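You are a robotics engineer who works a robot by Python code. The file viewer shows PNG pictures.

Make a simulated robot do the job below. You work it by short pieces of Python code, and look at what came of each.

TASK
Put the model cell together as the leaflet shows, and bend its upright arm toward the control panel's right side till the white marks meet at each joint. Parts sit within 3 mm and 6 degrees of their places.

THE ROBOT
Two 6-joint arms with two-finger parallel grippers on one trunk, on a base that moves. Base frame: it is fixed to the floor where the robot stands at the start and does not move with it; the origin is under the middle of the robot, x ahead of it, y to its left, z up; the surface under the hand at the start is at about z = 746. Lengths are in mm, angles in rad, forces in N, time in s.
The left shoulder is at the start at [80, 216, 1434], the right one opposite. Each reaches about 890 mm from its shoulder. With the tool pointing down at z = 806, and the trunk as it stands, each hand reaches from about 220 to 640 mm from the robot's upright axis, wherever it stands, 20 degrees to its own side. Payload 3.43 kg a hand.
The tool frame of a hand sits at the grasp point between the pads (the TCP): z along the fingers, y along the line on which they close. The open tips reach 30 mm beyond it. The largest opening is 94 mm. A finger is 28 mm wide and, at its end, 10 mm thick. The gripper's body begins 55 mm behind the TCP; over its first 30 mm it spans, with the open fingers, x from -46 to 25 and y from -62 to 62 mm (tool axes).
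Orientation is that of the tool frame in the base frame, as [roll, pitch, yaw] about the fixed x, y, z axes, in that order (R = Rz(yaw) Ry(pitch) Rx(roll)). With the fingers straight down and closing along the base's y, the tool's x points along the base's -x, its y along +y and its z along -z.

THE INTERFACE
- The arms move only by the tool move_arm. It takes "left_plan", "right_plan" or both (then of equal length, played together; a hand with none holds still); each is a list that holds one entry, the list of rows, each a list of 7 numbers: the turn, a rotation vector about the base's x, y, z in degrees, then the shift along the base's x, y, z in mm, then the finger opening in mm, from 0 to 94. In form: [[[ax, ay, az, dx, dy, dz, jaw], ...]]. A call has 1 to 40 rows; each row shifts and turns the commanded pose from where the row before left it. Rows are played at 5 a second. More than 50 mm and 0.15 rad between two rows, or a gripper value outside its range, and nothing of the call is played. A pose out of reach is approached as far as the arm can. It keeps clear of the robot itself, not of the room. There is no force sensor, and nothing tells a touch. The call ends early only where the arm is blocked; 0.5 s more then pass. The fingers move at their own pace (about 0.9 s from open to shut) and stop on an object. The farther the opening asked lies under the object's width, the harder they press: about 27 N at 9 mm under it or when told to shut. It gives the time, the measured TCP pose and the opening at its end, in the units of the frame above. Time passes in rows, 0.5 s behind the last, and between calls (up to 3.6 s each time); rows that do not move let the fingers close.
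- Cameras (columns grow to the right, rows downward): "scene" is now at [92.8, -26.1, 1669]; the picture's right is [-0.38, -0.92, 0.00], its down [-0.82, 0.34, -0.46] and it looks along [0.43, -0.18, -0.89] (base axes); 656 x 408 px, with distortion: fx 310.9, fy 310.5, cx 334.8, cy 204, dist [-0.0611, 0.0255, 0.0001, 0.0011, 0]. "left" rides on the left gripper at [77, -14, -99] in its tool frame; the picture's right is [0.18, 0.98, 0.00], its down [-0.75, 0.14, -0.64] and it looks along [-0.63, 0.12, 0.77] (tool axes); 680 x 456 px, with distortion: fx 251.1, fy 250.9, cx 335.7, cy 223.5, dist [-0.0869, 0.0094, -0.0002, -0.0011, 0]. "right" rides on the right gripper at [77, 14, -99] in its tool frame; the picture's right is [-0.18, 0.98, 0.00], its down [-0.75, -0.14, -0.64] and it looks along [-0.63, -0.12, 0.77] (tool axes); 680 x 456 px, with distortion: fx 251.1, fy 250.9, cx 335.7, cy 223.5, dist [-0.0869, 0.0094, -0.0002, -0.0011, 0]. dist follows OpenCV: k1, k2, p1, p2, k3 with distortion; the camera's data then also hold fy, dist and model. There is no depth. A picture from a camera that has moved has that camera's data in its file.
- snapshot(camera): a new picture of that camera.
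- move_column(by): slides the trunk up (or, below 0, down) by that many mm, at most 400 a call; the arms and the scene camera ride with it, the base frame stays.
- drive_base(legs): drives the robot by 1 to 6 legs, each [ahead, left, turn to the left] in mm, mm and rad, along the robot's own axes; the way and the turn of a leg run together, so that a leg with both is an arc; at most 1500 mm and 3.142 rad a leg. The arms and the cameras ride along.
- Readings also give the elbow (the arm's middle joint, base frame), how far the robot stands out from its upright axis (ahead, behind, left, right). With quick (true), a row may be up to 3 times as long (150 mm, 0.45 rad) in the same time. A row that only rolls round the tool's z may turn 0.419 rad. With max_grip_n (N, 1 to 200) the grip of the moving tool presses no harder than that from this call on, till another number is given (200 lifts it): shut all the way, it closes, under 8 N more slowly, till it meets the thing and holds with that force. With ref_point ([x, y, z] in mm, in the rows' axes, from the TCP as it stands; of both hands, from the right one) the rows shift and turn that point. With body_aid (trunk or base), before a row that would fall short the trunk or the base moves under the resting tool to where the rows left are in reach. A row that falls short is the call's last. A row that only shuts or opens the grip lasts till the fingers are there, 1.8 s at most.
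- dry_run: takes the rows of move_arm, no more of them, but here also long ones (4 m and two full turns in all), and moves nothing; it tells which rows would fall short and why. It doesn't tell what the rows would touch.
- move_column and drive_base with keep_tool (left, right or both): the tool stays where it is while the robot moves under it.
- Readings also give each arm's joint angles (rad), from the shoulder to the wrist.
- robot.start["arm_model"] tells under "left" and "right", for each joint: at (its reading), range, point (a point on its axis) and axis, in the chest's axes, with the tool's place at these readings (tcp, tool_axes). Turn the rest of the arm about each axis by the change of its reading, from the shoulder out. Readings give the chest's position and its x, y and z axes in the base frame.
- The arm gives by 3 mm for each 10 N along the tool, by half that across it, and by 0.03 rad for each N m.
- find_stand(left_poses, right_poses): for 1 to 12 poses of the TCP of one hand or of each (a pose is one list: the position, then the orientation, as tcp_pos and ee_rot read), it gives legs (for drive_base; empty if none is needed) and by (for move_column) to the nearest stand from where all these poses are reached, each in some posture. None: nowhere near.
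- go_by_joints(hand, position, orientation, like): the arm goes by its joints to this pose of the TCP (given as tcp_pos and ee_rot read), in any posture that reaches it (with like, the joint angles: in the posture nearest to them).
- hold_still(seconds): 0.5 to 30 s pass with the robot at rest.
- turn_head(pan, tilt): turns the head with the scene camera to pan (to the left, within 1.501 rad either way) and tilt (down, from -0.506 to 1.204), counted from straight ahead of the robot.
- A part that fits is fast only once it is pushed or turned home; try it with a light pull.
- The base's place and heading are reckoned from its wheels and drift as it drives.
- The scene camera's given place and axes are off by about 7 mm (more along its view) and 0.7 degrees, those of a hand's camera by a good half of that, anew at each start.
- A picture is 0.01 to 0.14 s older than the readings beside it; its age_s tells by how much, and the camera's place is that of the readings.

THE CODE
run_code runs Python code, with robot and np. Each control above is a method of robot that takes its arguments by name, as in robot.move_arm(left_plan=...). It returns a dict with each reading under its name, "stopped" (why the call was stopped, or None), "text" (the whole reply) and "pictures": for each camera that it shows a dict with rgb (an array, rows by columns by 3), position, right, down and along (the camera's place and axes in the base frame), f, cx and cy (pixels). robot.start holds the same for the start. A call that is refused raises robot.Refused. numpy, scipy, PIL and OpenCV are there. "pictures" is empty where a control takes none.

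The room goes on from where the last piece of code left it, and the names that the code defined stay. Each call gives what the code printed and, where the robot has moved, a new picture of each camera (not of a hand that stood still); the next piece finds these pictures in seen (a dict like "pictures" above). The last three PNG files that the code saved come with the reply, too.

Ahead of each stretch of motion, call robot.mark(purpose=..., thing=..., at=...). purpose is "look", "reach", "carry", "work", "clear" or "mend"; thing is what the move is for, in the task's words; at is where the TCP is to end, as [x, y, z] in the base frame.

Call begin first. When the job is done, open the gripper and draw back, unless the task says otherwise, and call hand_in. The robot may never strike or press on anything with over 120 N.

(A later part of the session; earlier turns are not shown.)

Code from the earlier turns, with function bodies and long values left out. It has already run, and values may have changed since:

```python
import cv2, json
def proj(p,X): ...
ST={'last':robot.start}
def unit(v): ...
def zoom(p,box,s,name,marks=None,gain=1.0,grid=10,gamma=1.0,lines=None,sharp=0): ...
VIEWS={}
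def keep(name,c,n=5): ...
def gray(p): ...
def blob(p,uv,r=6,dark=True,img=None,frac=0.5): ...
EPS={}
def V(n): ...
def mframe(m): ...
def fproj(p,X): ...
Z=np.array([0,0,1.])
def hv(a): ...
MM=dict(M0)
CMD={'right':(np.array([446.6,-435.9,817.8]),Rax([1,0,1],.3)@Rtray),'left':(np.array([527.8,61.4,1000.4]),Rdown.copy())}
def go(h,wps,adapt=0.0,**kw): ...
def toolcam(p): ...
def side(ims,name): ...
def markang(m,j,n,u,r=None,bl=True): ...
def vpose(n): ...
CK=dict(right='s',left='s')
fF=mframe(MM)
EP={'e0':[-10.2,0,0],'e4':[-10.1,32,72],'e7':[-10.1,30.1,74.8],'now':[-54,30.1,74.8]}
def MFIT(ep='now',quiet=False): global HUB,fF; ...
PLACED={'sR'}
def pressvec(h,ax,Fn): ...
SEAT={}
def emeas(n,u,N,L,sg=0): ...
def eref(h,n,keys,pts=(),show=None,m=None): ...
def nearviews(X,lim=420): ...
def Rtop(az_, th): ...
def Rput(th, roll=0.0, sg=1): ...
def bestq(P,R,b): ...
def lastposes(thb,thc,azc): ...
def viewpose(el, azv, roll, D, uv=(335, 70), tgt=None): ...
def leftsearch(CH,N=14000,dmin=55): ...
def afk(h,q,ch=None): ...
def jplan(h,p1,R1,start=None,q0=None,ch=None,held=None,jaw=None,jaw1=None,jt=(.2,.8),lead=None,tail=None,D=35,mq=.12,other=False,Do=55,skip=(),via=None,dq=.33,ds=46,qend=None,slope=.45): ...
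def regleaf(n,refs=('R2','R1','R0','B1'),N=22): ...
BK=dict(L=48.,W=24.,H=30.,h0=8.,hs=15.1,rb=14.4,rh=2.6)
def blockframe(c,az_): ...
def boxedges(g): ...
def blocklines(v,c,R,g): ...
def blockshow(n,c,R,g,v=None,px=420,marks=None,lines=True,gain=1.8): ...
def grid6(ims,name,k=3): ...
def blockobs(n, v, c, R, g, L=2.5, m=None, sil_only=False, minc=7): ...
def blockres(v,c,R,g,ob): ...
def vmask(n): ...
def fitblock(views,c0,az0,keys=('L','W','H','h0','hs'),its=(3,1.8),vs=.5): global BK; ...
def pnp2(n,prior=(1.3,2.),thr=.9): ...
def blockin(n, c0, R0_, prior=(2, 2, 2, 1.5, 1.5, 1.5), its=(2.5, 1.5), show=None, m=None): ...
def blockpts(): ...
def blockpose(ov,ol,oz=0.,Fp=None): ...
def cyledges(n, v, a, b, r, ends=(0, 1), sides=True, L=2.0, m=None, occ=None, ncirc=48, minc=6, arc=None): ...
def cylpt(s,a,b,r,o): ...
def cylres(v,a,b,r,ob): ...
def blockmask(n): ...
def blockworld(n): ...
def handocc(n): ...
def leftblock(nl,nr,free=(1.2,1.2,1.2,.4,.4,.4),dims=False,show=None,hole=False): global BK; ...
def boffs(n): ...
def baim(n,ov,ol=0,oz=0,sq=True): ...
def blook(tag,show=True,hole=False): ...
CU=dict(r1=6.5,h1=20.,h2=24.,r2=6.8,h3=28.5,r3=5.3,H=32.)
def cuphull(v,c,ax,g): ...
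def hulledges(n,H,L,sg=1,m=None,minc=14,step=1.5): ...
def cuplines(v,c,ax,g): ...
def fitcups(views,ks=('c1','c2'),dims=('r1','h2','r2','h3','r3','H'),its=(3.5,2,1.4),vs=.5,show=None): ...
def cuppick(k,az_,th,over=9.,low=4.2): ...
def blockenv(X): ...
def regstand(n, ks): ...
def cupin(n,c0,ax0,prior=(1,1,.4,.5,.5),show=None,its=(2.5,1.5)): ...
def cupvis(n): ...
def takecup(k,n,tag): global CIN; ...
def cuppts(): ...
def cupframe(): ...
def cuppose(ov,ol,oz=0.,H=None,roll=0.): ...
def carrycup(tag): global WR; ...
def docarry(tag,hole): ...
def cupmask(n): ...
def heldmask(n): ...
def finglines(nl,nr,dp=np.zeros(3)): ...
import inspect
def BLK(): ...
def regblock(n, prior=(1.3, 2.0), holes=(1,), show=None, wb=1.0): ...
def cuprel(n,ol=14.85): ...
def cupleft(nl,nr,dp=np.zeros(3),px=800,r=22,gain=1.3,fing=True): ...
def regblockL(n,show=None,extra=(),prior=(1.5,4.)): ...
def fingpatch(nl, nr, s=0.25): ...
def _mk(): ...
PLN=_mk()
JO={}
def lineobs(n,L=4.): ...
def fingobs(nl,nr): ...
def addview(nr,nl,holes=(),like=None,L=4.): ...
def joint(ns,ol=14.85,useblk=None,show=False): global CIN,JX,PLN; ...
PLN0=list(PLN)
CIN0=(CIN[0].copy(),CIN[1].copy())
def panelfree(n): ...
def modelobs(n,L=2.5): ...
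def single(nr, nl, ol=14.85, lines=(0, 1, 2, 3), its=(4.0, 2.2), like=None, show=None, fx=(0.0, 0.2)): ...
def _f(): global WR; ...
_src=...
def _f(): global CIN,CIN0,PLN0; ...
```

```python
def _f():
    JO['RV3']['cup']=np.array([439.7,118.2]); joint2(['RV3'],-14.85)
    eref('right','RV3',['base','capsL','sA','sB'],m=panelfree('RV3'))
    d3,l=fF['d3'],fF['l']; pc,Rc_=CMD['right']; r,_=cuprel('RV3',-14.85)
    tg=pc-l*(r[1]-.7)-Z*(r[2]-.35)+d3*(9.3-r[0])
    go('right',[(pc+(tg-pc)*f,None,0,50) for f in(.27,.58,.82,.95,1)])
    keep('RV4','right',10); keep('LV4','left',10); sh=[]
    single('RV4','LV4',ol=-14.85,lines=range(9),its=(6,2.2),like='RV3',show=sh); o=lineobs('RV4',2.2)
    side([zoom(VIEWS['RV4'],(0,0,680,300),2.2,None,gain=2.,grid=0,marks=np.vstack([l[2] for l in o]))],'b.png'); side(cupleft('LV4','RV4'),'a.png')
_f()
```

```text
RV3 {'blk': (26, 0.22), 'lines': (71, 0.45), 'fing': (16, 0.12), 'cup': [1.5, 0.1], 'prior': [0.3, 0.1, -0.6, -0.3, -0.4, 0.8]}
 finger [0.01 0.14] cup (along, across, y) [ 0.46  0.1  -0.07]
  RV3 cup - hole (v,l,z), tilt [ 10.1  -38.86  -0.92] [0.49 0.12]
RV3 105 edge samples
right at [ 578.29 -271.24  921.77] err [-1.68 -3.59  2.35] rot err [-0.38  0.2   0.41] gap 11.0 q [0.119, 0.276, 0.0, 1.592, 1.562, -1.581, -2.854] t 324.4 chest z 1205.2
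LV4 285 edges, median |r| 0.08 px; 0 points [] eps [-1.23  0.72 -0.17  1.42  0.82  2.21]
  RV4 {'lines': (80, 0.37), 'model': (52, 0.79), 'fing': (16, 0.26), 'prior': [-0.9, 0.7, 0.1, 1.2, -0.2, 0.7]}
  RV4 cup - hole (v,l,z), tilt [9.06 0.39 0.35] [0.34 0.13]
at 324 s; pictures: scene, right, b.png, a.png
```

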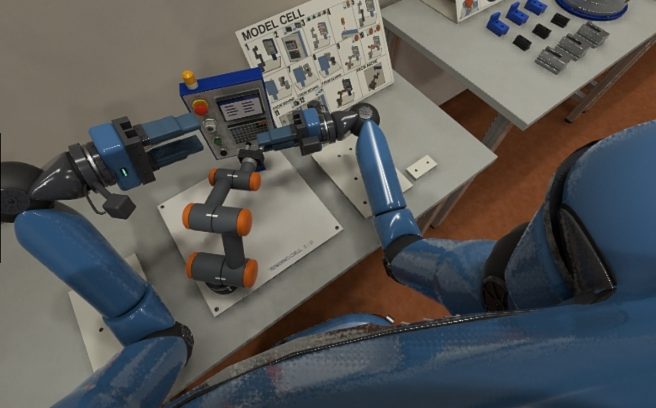

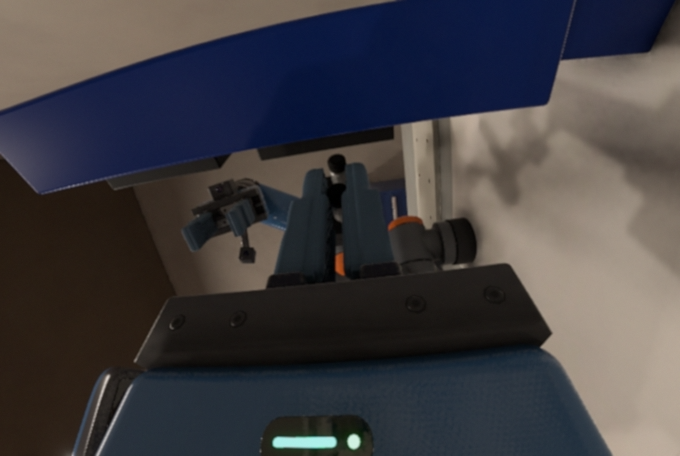

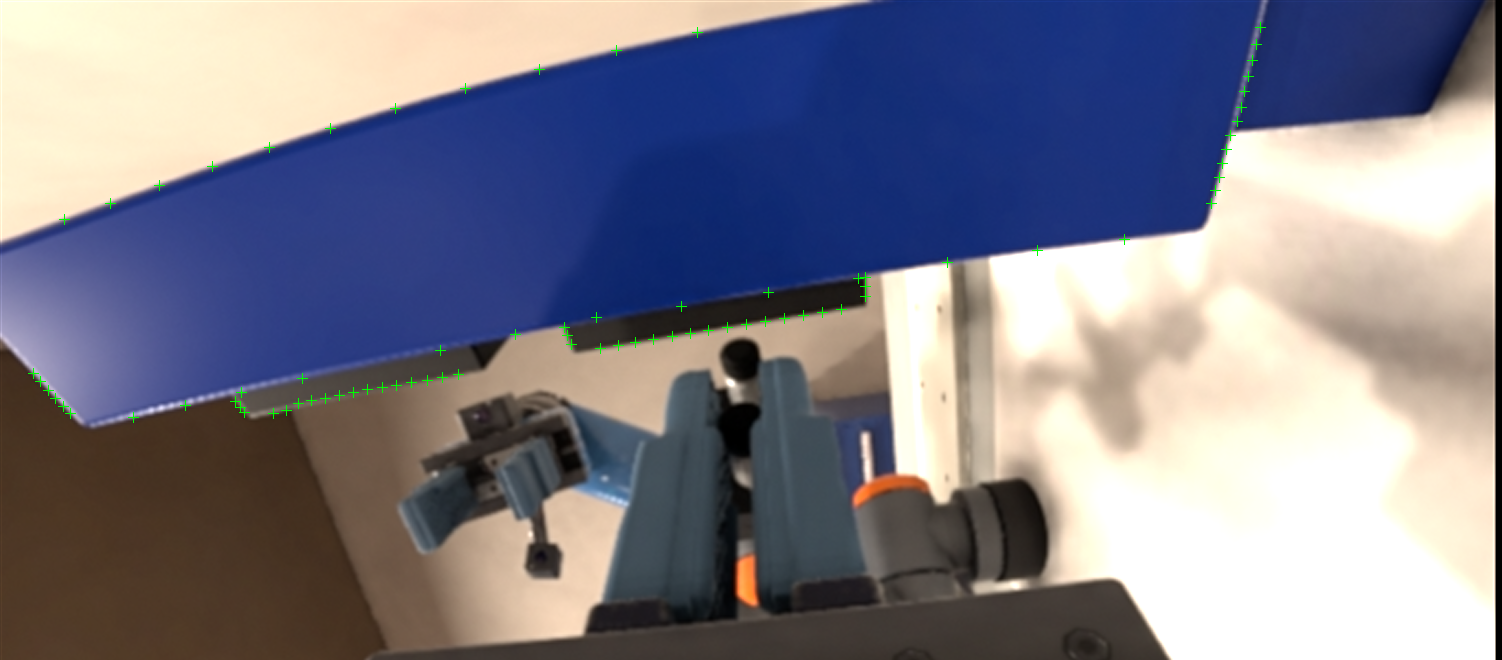

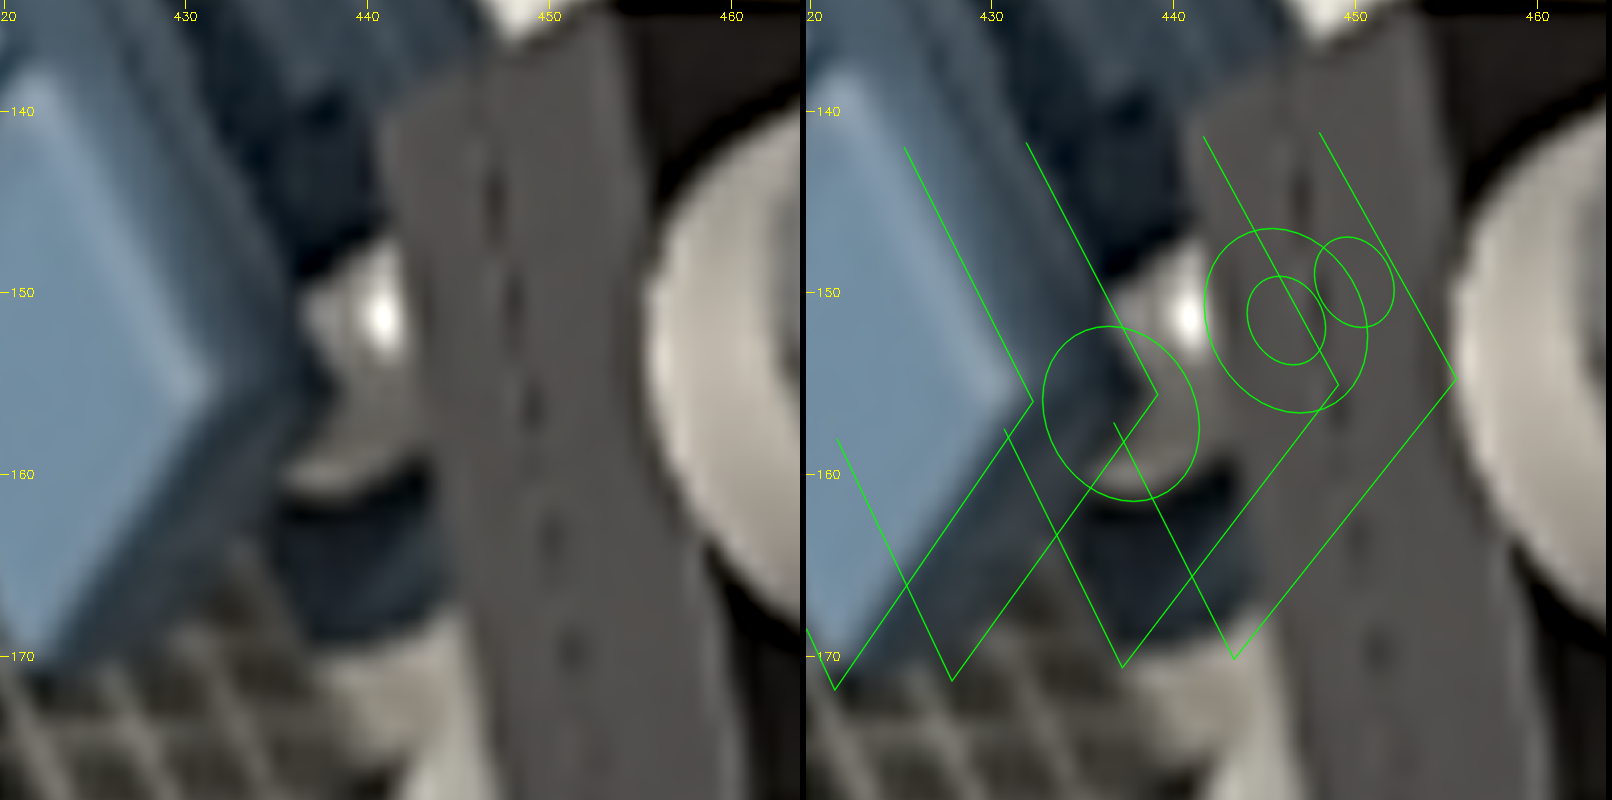

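```python
def _f():
    d3,l=fF['d3'],fF['l']; pc,Rc_=CMD['right']; r,_=cuprel('RV4',-14.85)
    a=pc-Z*(r[2]+.05)
    go('right',[(a-d3*.8,None,0,50),(a-d3*2.4,None,0,50),(a-d3*4.4,None,0,50),(a-d3*6.5,None,0,50)])
    keep('RV5','right',10); keep('LV5','left',10); sh=[]
    single('RV5','LV5',ol=-14.85,lines=range(9),its=(5,2.2),like='RV4'); side(cupleft('LV5','RV5'),'a.png'); print('cmd-true',[(CMD['right'][0]-vpose('RV5')[0]-(pc-vpose('RV4')[0]))@x for x in(d3,l,Z)])
    print([emeas(n,np.array([338.,221.3]),np.array([-.25,.97]),3.5,-1) for n in('RV4','RV5')])
    side([zoom(VIEWS[n],(310,140,370,250),7,None,gain=3,gamma=.7) for n in('RV4','RV5')],'b.png')
_f()
```

```text
right at [ 575.22 -266.06  922.1 ] err [-0.88 -3.63  3.13] rot err [-0.34  0.26  0.36] gap 11.0 q [0.113, 0.26, 0.0, 1.611, 1.56, -1.576, -2.847] t 325.6 chest z 1205.2
LV5 285 edges, median |r| 0.06 px; 0 points [] eps [-1.25  0.74  0.18  1.52  1.1   2.76]
  RV5 {'lines': (70, 0.4), 'model': (56, 0.77), 'fing': (16, 0.17), 'prior': [-0.0, 0.8, -0.0, 0.9, -0.0, 1.4]}
  RV5 cup - hole (v,l,z), tilt [3.39 1.18 0.33] [0.3 0.1]
cmd-true [np.float64(-0.8263255705976699), np.float64(-0.7765511614645527), np.float64(-0.39207086631950006)]
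[(np.float64(-0.5360874639570764), np.float32(-1.0), np.float32(51.332867)), (np.float64(-0.5706536651067452), np.float32(-1.0), np.float32(47.410267))]
at 326 s; pictures: scene, right, a.png, b.png
```

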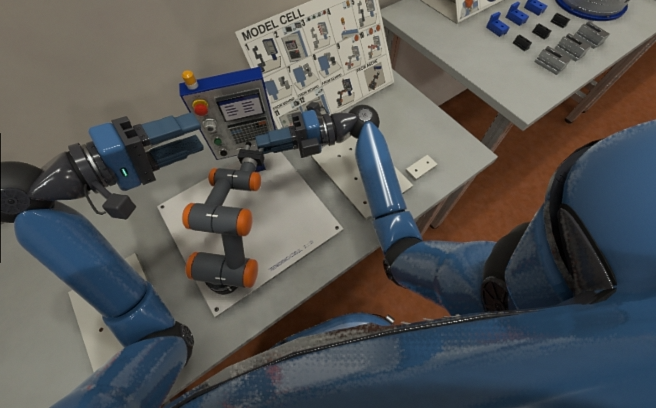

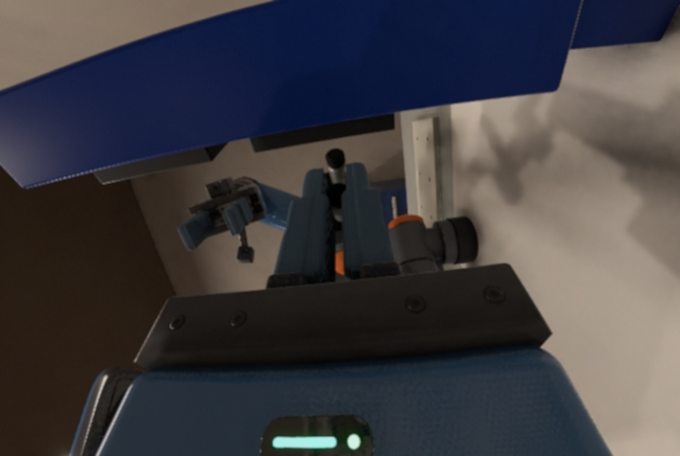

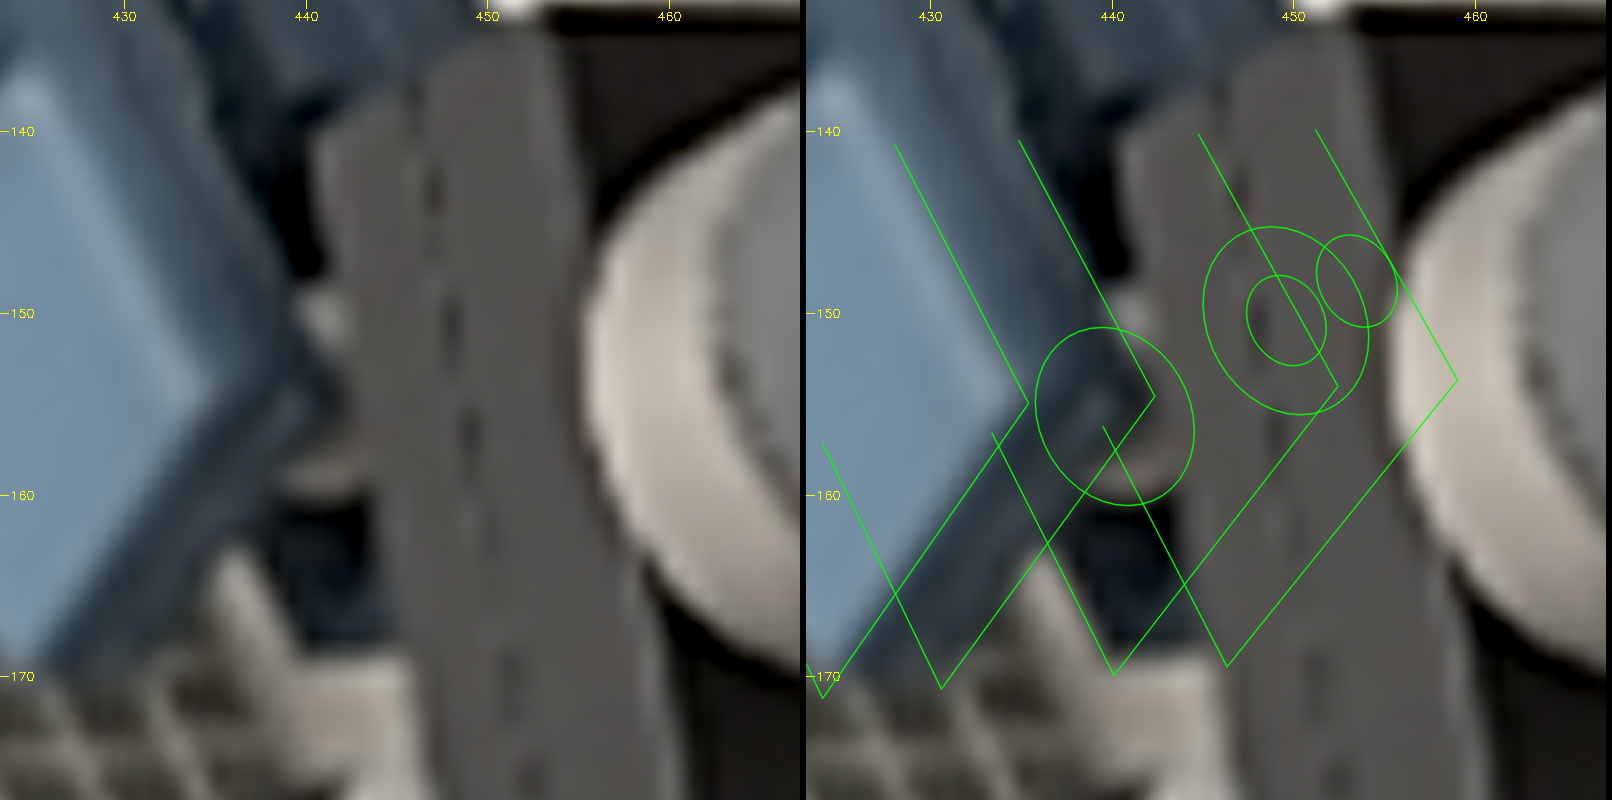

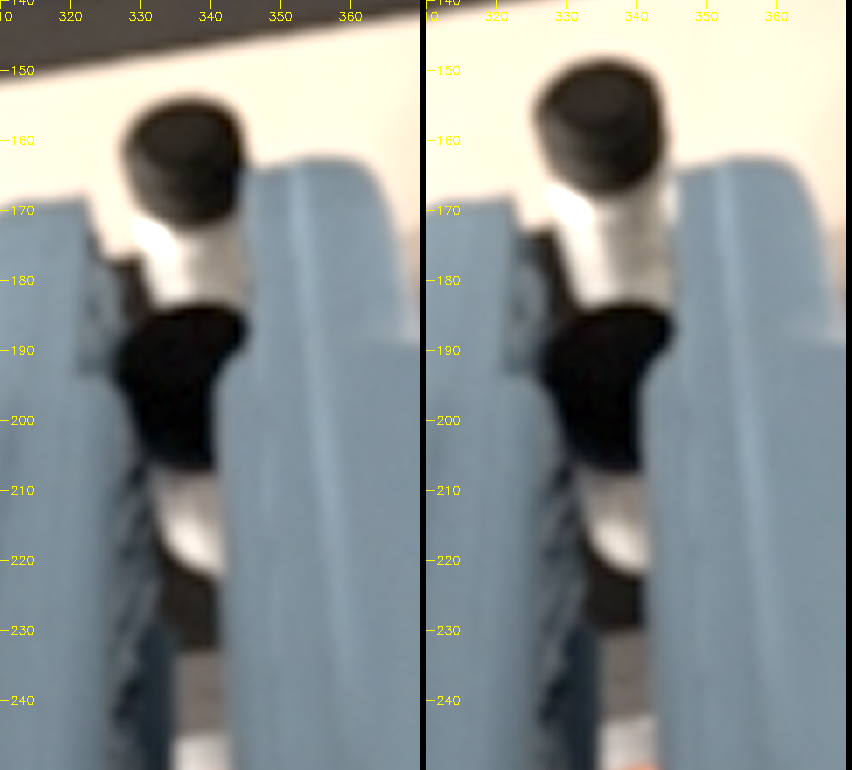

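```python
def _f():
    d3,l=fF['d3'],fF['l']; pc,Rc_=CMD['right']
    SEAT['right']=pc-d3*3.5-Z*.15; S=SEAT['right']
    robot.mark(purpose='work',thing='press the cup into the right hole of the tool block',at=[float(x) for x in cuppose(0,-14.85)[0]])
    go('right',[(S+d3*1.6,None,0,50)]+[(S+pressvec('right',-d3,F)+l*F*.036,None,0,50) for F in(0,12,23,31)])
    keep('RV6','right',8); keep('LV6','left',8); single('RV6','LV6',ol=-14.85,lines=range(9),its=(5,2.2),like='RV5'); side(cupleft('LV6','RV6'),'a.png')
    print([emeas(n,np.array([338.,221.3]),np.array([-.25,.97]),3.5,-1) for n in('RV5','RV6')])
    side([zoom(VIEWS[n],(310,135,370,250),7,None,gain=3,gamma=.7) for n in('RV5','RV6')],'b.png')
_f()
```

```text
right at [ 572.11 -263.77  922.02] err [ -0.95 -10.07   3.26] rot err [-0.11  0.18 -0.15] gap 11.0 q [0.106, 0.243, 0.0, 1.637, 1.559, -1.562, -2.84] t 326.7 chest z 1205.3
LV6 266 edges, median |r| 0.11 px; 0 points [] eps [-0.21  0.58 -0.36 -0.28 -1.17  3.36]
  RV6 {'lines': (64, 0.31), 'model': (58, 0.87), 'fing': (16, 0.12), 'prior': [-0.6, 0.5, 0.1, -0.4, 0.7, 1.1]}
  RV6 cup - hole (v,l,z), tilt [-0.48  0.74  0.17] [-0.1  -0.01]
[(np.float64(-0.5706536651067452), np.float32(-1.0), np.float32(47.410267)), (np.float64(-0.5508372260366144), np.float32(-1.0), np.float32(47.50382))]
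at 327 s; pictures: scene, a.png, b.png
```

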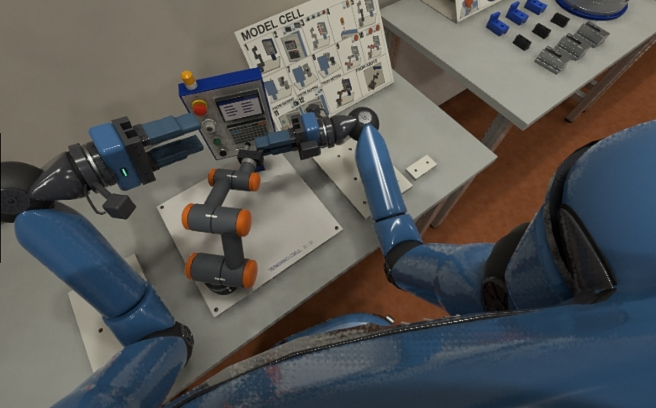

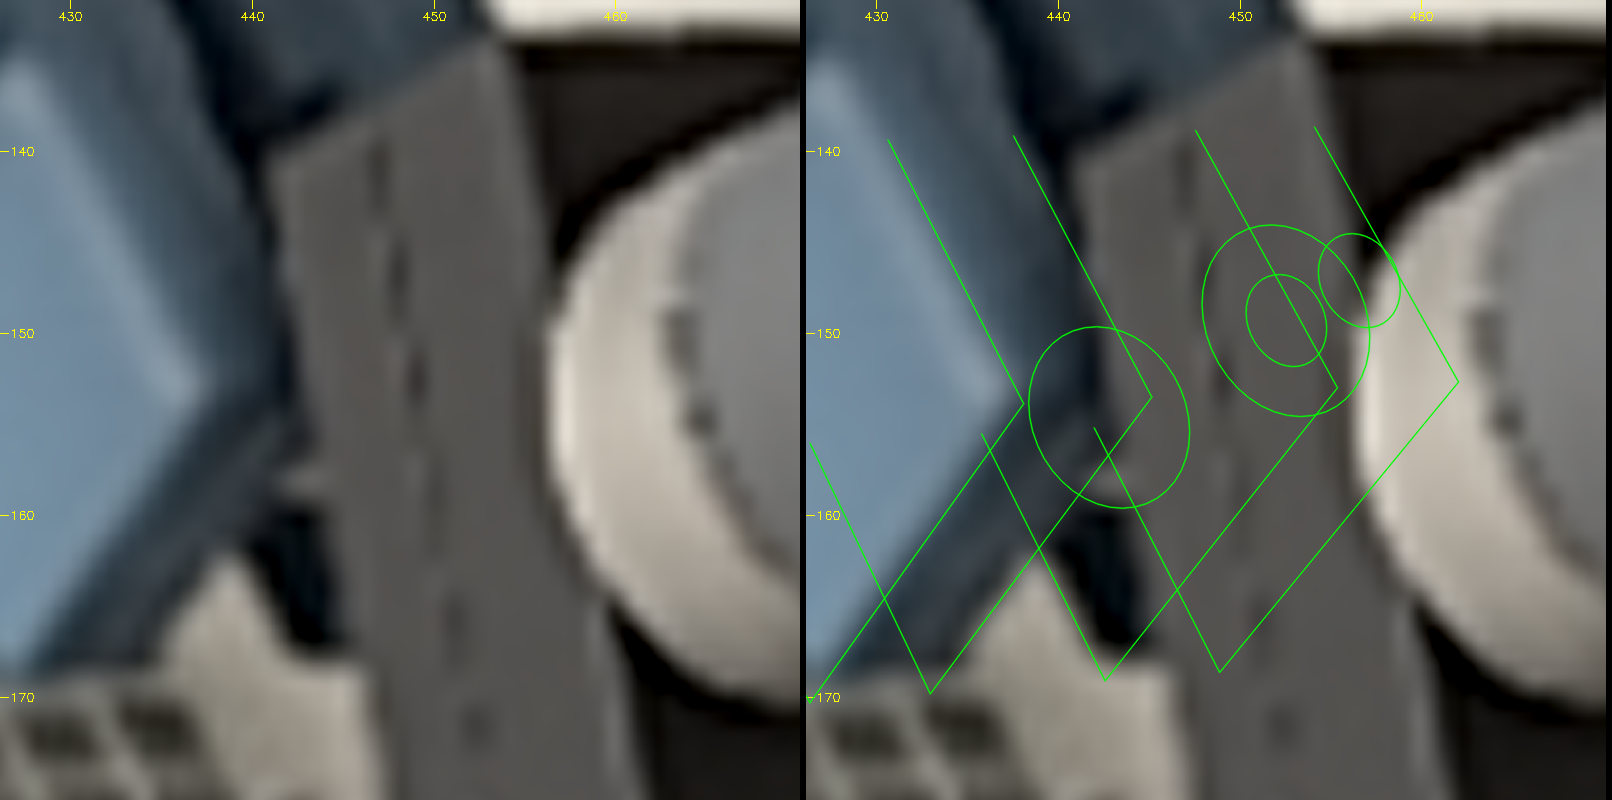

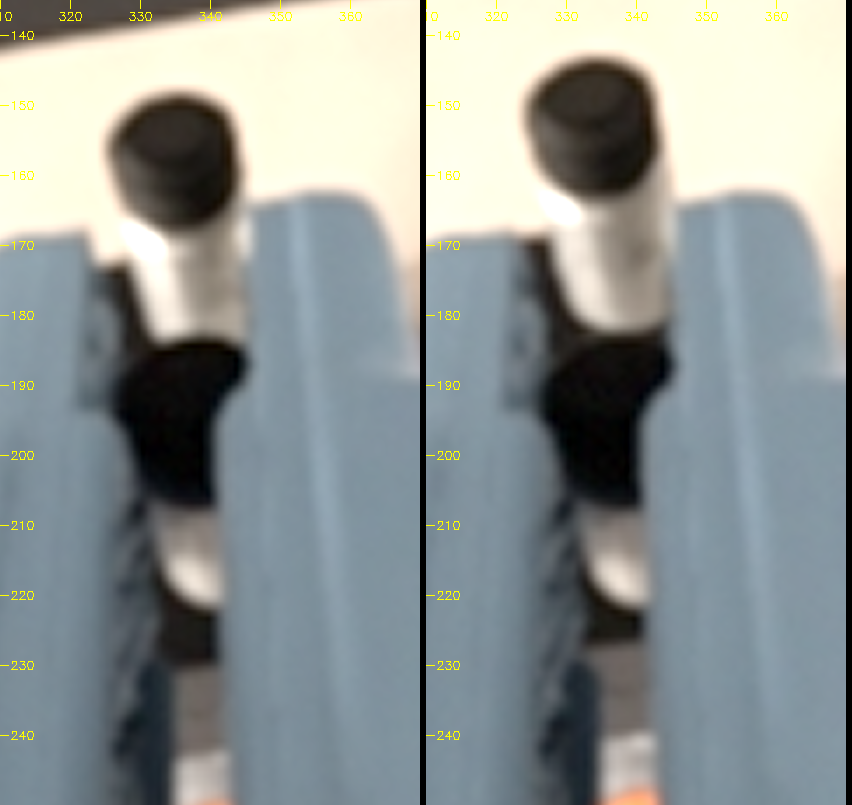

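```python
def _f():
    d3,l=fF['d3'],fF['l']; S=SEAT['right']
    robot.mark(purpose='clear',thing='cup in the right hole of the tool block',at=[float(x) for x in cuppose(12,-110)[0]])
    go('right',[(S+pressvec('right',-d3,19)+l*.5,None,0,50),(S+pressvec('right',-d3,8),None,0,50),(S+pressvec('right',-d3,5),None,30,50)])
    keep('RV7','right',8); keep('LV7','left',8)
    side([zoom(VIEWS['RV7'],(285,130,405,250),6,None,gain=2.8,gamma=.7),zoom(VIEWS['LV7'],(410,110,500,200),8,None,gain=1.3,gamma=.8,sharp=.5)],'a.png')
_f()
```

```text
right at [ 572.42 -263.62  921.76] err [-1.3  -4.85  2.98] rot err [-0.15  0.24  0.51] gap 30.1 q [0.11, 0.25, 0.0, 1.623, 1.564, -1.574, -2.845] t 328.0 chest z 1205.4
at 328 s; pictures: scene, right, a.png
```

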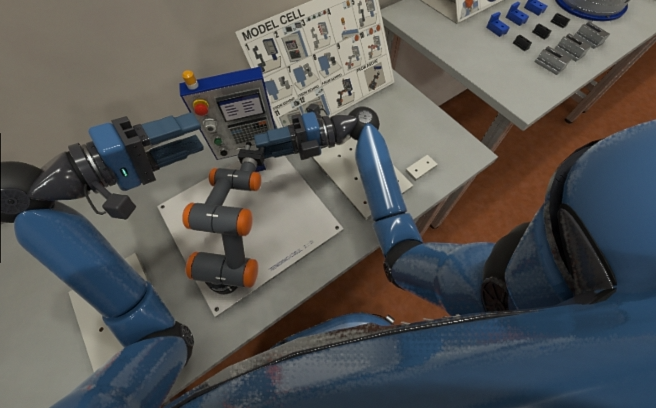

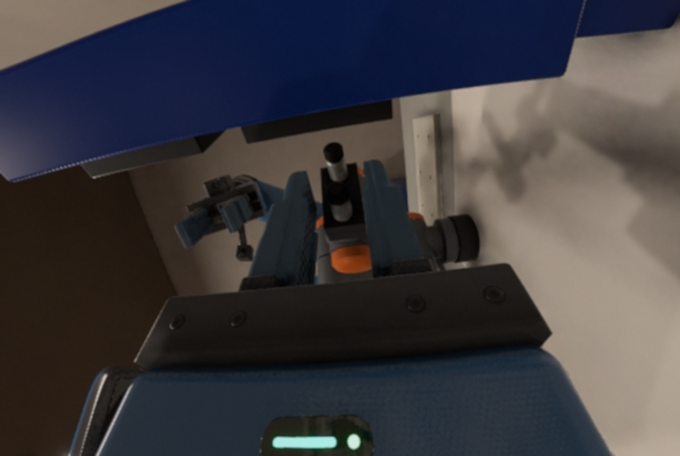

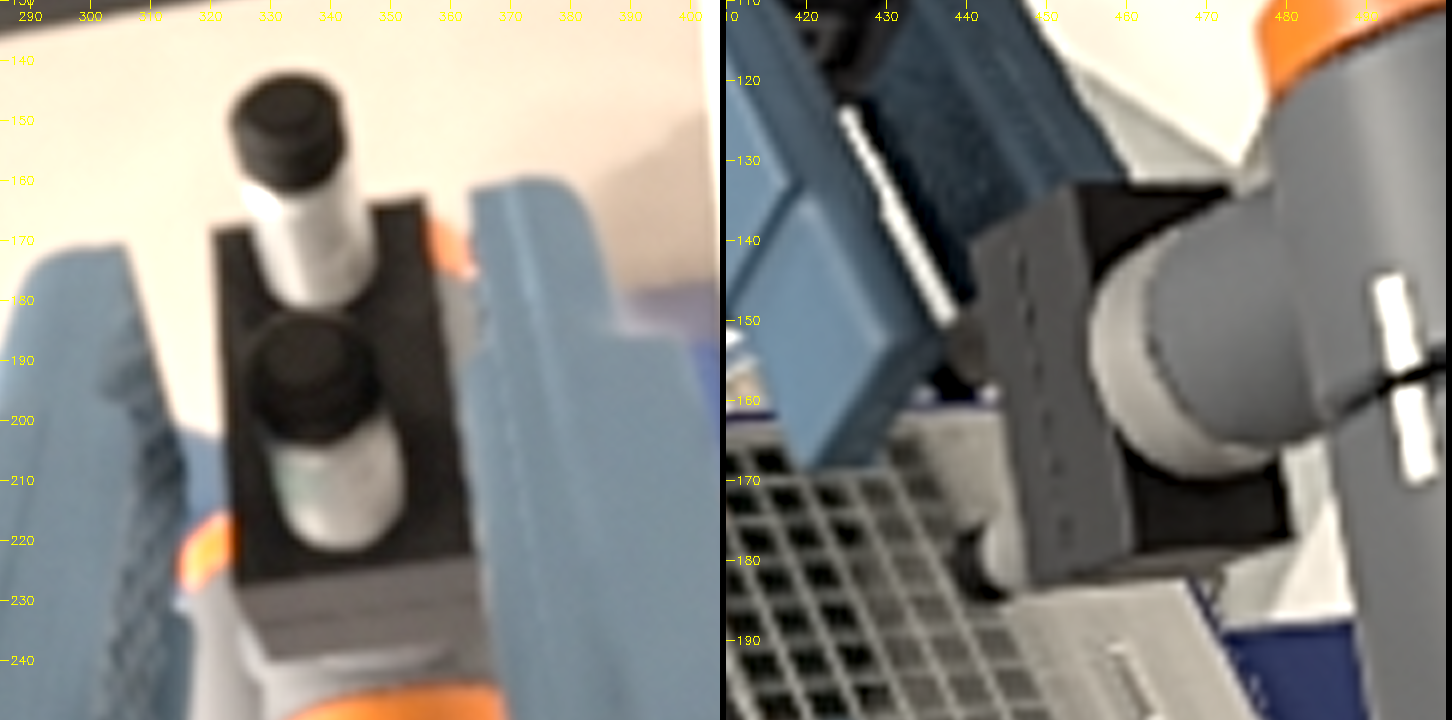

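```python
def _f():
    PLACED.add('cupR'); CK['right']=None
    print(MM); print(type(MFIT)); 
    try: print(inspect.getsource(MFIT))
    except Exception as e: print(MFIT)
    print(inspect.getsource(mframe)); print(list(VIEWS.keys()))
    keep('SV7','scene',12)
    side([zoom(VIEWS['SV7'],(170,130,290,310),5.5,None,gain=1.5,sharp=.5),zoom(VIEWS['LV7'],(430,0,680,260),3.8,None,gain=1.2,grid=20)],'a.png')
_f()
```

```text
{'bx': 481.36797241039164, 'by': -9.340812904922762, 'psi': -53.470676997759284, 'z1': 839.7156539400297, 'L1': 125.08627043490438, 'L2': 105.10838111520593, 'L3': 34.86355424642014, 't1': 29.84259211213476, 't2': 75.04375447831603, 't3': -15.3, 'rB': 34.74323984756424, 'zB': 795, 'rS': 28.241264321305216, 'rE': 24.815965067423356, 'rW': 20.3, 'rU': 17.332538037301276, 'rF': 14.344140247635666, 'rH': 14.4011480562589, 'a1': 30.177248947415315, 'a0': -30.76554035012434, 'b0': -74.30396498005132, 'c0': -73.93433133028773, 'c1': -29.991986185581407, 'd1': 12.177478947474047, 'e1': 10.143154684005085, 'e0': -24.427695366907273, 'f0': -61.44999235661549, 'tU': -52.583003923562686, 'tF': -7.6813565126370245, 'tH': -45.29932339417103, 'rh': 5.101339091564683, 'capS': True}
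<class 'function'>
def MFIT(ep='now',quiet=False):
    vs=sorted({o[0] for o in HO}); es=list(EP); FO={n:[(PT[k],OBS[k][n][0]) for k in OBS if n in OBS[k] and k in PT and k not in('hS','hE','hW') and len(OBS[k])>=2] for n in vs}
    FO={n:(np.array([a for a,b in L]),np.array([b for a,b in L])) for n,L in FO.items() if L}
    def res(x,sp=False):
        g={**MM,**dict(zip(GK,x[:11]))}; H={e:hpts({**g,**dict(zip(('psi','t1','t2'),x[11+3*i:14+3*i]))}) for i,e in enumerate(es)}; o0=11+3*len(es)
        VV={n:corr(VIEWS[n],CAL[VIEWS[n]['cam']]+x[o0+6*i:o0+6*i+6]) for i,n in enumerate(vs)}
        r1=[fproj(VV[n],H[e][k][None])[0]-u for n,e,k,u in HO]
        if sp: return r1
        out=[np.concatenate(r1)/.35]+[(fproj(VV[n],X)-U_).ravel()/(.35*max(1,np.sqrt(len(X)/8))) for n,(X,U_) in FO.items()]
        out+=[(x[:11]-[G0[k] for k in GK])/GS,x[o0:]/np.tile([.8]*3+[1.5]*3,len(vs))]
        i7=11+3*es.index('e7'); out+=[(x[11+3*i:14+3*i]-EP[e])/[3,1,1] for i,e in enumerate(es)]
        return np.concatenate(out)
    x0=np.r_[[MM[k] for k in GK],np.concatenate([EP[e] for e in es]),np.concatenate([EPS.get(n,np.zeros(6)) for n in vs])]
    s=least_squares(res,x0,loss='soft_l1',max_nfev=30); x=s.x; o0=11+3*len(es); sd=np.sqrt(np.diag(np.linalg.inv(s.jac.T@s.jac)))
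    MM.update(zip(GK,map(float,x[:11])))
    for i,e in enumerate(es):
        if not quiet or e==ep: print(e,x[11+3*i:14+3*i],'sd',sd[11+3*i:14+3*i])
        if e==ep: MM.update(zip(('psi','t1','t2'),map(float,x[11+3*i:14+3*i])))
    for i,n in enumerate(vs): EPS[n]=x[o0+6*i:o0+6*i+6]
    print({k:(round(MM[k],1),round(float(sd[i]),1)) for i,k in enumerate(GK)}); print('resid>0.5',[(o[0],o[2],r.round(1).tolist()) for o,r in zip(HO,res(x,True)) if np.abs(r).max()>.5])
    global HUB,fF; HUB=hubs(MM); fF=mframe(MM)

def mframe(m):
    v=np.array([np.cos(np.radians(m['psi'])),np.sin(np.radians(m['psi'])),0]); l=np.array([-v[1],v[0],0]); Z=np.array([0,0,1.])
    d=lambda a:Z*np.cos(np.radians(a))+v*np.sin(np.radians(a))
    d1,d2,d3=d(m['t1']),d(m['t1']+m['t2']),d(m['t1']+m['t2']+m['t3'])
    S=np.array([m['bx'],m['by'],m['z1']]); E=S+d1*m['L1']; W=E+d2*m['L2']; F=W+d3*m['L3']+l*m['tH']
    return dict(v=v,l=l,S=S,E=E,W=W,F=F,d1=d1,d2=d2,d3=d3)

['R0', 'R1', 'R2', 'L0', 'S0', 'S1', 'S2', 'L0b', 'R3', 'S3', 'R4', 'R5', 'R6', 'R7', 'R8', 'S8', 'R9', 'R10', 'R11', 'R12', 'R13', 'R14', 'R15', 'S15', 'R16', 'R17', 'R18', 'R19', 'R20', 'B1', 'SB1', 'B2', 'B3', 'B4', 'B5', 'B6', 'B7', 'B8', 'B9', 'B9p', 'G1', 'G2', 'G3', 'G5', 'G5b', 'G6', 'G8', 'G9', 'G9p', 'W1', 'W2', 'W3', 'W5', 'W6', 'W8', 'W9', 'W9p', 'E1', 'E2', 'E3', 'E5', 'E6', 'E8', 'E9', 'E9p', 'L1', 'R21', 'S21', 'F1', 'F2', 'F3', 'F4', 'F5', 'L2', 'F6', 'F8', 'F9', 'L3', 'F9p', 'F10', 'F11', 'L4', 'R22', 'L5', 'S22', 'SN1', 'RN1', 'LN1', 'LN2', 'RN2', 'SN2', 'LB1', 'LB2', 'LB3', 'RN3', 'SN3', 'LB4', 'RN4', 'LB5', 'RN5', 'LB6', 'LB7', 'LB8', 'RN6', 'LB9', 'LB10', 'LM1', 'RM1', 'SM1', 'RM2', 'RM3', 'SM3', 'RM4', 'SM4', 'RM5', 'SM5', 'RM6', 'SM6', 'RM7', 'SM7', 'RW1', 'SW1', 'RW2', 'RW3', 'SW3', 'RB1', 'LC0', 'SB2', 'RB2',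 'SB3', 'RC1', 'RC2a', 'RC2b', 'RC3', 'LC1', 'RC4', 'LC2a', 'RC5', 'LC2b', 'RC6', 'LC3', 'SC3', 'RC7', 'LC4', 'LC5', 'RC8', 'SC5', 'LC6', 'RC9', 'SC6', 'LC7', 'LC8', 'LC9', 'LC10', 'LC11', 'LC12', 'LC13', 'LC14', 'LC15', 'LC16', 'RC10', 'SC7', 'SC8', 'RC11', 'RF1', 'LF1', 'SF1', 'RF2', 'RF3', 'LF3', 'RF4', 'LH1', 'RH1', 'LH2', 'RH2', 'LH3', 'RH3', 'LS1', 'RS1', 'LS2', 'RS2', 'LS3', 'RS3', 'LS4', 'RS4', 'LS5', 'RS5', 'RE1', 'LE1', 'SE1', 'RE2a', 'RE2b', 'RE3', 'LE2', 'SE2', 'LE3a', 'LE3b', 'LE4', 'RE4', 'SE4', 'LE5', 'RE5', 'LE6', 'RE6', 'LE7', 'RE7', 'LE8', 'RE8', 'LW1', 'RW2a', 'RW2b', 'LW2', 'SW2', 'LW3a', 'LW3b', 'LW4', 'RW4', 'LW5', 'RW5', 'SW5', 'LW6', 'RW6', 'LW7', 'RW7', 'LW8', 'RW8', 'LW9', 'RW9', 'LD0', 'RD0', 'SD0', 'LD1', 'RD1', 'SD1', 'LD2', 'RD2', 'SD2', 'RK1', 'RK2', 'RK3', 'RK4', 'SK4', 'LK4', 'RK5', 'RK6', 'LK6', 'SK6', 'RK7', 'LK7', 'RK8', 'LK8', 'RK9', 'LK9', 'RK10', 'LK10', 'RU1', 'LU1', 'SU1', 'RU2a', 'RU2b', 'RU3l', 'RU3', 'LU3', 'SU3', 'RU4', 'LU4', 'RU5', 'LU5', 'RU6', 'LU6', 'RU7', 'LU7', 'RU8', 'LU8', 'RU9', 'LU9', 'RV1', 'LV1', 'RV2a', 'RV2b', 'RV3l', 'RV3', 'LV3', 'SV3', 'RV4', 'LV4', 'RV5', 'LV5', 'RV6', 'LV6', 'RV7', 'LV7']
at 328 s; pictures: a.png
```

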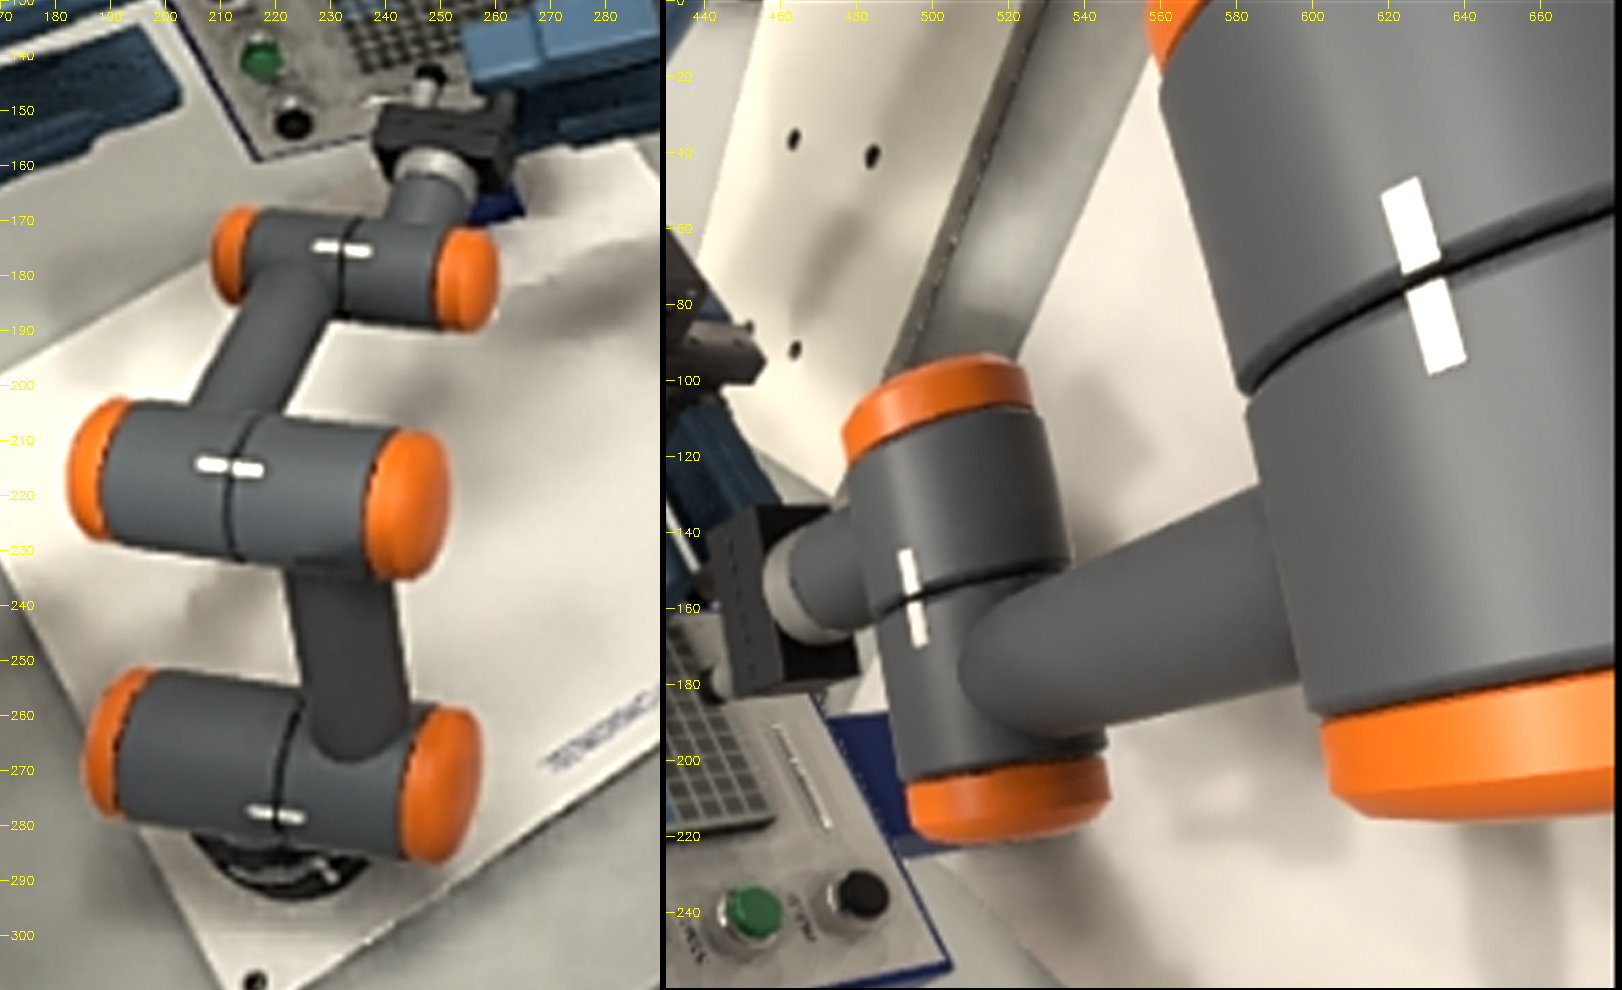

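```python
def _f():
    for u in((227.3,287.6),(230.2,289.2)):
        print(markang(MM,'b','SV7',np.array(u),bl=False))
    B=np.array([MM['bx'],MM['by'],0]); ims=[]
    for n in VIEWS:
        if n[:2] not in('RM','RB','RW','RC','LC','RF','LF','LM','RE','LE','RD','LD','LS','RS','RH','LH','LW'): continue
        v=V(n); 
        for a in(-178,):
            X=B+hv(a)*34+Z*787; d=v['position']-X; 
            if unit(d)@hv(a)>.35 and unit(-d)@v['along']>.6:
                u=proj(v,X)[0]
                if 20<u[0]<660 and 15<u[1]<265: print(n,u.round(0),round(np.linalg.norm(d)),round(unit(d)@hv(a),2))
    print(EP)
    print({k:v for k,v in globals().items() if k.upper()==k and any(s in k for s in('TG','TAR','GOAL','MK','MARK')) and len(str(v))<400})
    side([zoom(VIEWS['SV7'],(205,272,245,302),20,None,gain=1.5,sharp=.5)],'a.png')
_f()
```

```text
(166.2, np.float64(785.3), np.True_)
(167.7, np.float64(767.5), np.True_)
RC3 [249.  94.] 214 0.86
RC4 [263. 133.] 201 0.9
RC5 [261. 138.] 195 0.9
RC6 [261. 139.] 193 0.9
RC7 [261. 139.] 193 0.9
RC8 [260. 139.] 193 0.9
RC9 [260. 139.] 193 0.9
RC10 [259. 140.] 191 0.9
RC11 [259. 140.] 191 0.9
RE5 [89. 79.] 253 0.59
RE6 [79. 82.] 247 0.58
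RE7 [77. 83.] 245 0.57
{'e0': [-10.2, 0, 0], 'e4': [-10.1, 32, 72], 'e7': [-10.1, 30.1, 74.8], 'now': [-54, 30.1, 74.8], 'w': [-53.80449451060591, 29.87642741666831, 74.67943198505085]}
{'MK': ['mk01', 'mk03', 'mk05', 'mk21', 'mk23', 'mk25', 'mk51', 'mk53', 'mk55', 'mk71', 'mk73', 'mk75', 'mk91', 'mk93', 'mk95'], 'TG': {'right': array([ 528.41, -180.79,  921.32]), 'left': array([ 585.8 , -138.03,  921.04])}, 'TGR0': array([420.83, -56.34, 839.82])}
at 328 s; pictures: a.png
```

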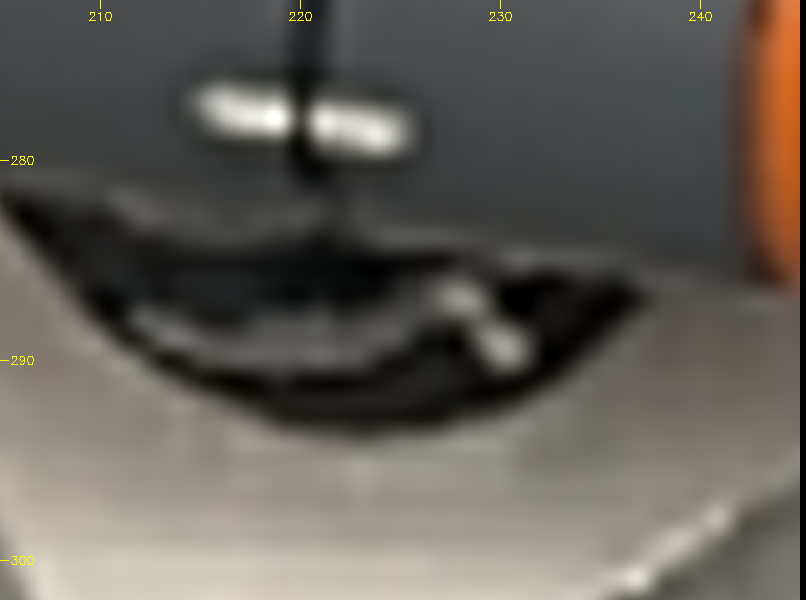

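```python
def _f():
    B=np.array([MM['bx'],MM['by'],0]); ims=[]
    for n in('RC11','RE7'):
        v=V(n); u=proj(v,B+hv(167)*34+Z*778)[0]; ims.append(zoom(VIEWS[n],(u[0]-35,u[1]-35,u[0]+35,u[1]+35),9,None,gain=1.6))
    side(ims,'a.png')
    for u in((228.0,287.0),(230.3,289.4)):
        for r in(31,34,37): print(r,markang(MM,'b','SV7',np.array(u),r=r,bl=False))
    print(robot.start['right_tcp_pos'] if 'right_tcp_pos' in robot.start else [k for k in robot.start.keys()])
    print(CMD['left'],ST['last']['chest position'])
_f()
```

```text
31 (167.3, np.float64(778.2), np.True_)
34 (169.5, np.float64(786.2), np.True_)
37 (171.3, np.float64(794.0), np.True_)
31 (164.8, np.float64(757.8), np.True_)
34 (167.3, np.float64(766.1), np.True_)
37 (169.4, np.float64(774.3), np.True_)
[497.7, -400.4, 999.3]
(array([ 567.28, -107.64, 1081.74]), array([[-0.98,  0.17, -0.13],
       [ 0.17,  0.22, -0.96],
       [-0.13, -0.96, -0.24]])) [106.0, 13.5, 1205.4]
at 328 s; pictures: a.png
```

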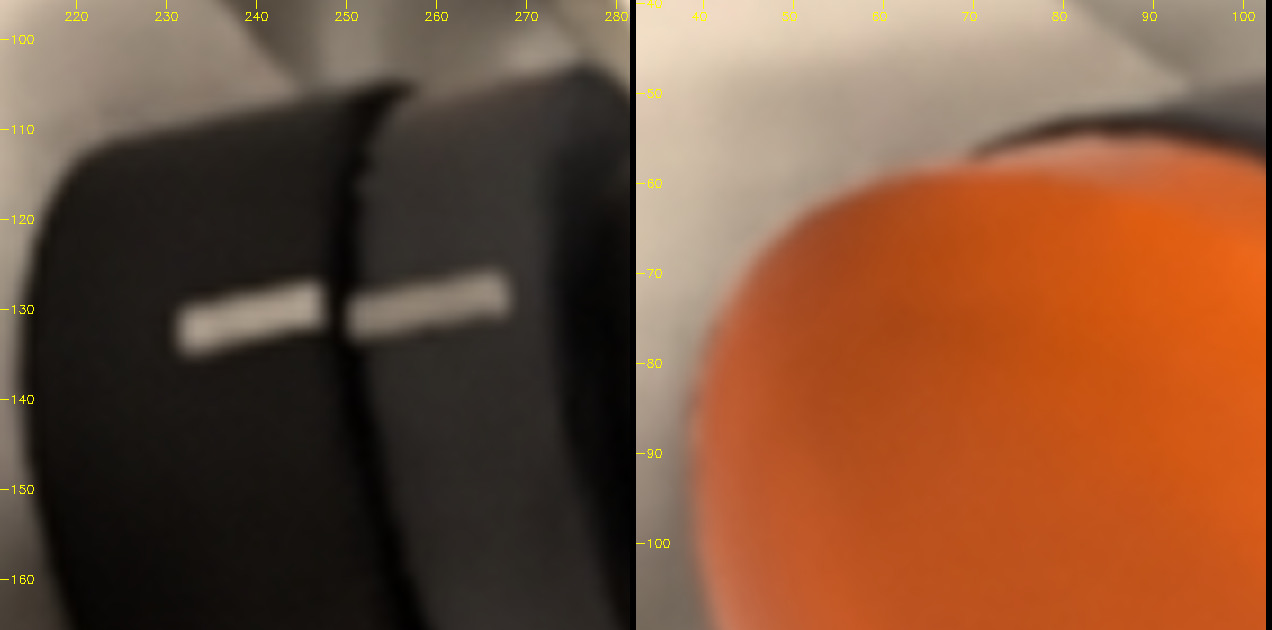

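```python
def basemarks(n,az0=167,show=None,r=34.8,ch=None):
    # unroll the base cylinder round the marks
    B=np.array([MM['bx'],MM['by'],0]); v=V(n); A=np.arange(-30,30,.2)+az0; Zs=np.arange(800,755,-.12)
    AA,ZZ=np.meshgrid(np.radians(A),Zs); P=B+np.stack([r*np.cos(AA).ravel(),r*np.sin(AA).ravel(),ZZ.ravel()],1); u=fproj(v,P).astype(np.float32)
    im=cv2.remap(gray(VIEWS[n]).astype(np.float32),u[:,0].reshape(AA.shape),u[:,1].reshape(AA.shape),cv2.INTER_CUBIC); out=[]
    for z0,z1 in((781,789),(766,774)):
        pr=im[(Zs>z0)&(Zs<z1)].mean(0); i=pr.argmax(); th=(pr[i]+np.median(pr))/2; a=i; b=i
        while a>0 and pr[a]>th: a-=1
        while b<len(pr)-1 and pr[b]>th: b+=1
        out.append((round((A[a]+A[b])/2,1),round(A[b]-A[a],1)))
    if show is not None:
        g=np.clip(im*255/np.percentile(im,99.5),0,255).astype(np.uint8); g=np.ascontiguousarray(np.stack([g]*3,2)); cv2.putText(g,n,(5,20),0,.6,(255,255,0),1); show.append(g)
    return out
def _f():
    sh=[]
    for n in('RC3','RC4','RC6','RC8','RC9','RC11'): print(n,basemarks(n,show=sh))
    side(sh,'a.png'); sh=[]
    for n in('SB3','SC3','SC8','SF1','SE4','SD2','SK6','SU3','SV3','SV7'): print(n,basemarks(n,show=sh),n in EPS)
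    side([np.vstack([sh[i],sh[i+5]]) for i in range(5)],'b.png')
_f()
```

```text
RC3 [(np.float64(171.2), np.float64(5.6)), (np.float64(167.2), np.float64(6.4))]
RC4 [(np.float64(170.5), np.float64(5.8)), (np.float64(167.1), np.float64(6.2))]
RC6 [(np.float64(170.3), np.float64(5.8)), (np.float64(167.1), np.float64(6.2))]
RC8 [(np.float64(170.4), np.float64(5.6)), (np.float64(167.1), np.float64(6.2))]
RC9 [(np.float64(170.4), np.float64(5.6)), (np.float64(167.1), np.float64(6.2))]
RC11 [(np.float64(169.4), np.float64(5.6)), (np.float64(166.1), np.float64(6.2))]
SB3 [(np.float64(170.5), np.float64(6.6)), (np.float64(168.3), np.float64(6.6))] False
SC3 [(np.float64(168.5), np.float64(6.2)), (np.float64(170.2), np.float64(7.2))] False
SC8 [(np.float64(171.1), np.float64(6.2)), (np.float64(170.1), np.float64(8.2))] True
SF1 [(np.float64(186.0), np.float64(21.6)), (np.float64(186.8), np.float64(20.0))] False
SE4 [(np.float64(170.1), np.float64(7.0)), (np.float64(169.7), np.float64(8.2))] False
SD2 [(np.float64(169.8), np.float64(5.2)), (np.float64(167.4), np.float64(6.8))] False
SK6 [(np.float64(170.0), np.float64(5.2)), (np.float64(167.4), np.float64(6.4))] False
SU3 [(np.float64(170.0), np.float64(5.2)), (np.float64(167.5), np.float64(6.6))] False
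SV3 [(np.float64(170.1), np.float64(5.0)), (np.float64(167.6), np.float64(6.4))] False
SV7 [(np.float64(170.1), np.float64(5.0)), (np.float64(168.0), np.float64(6.4))] False
at 328 s; pictures: a.png, b.png
```

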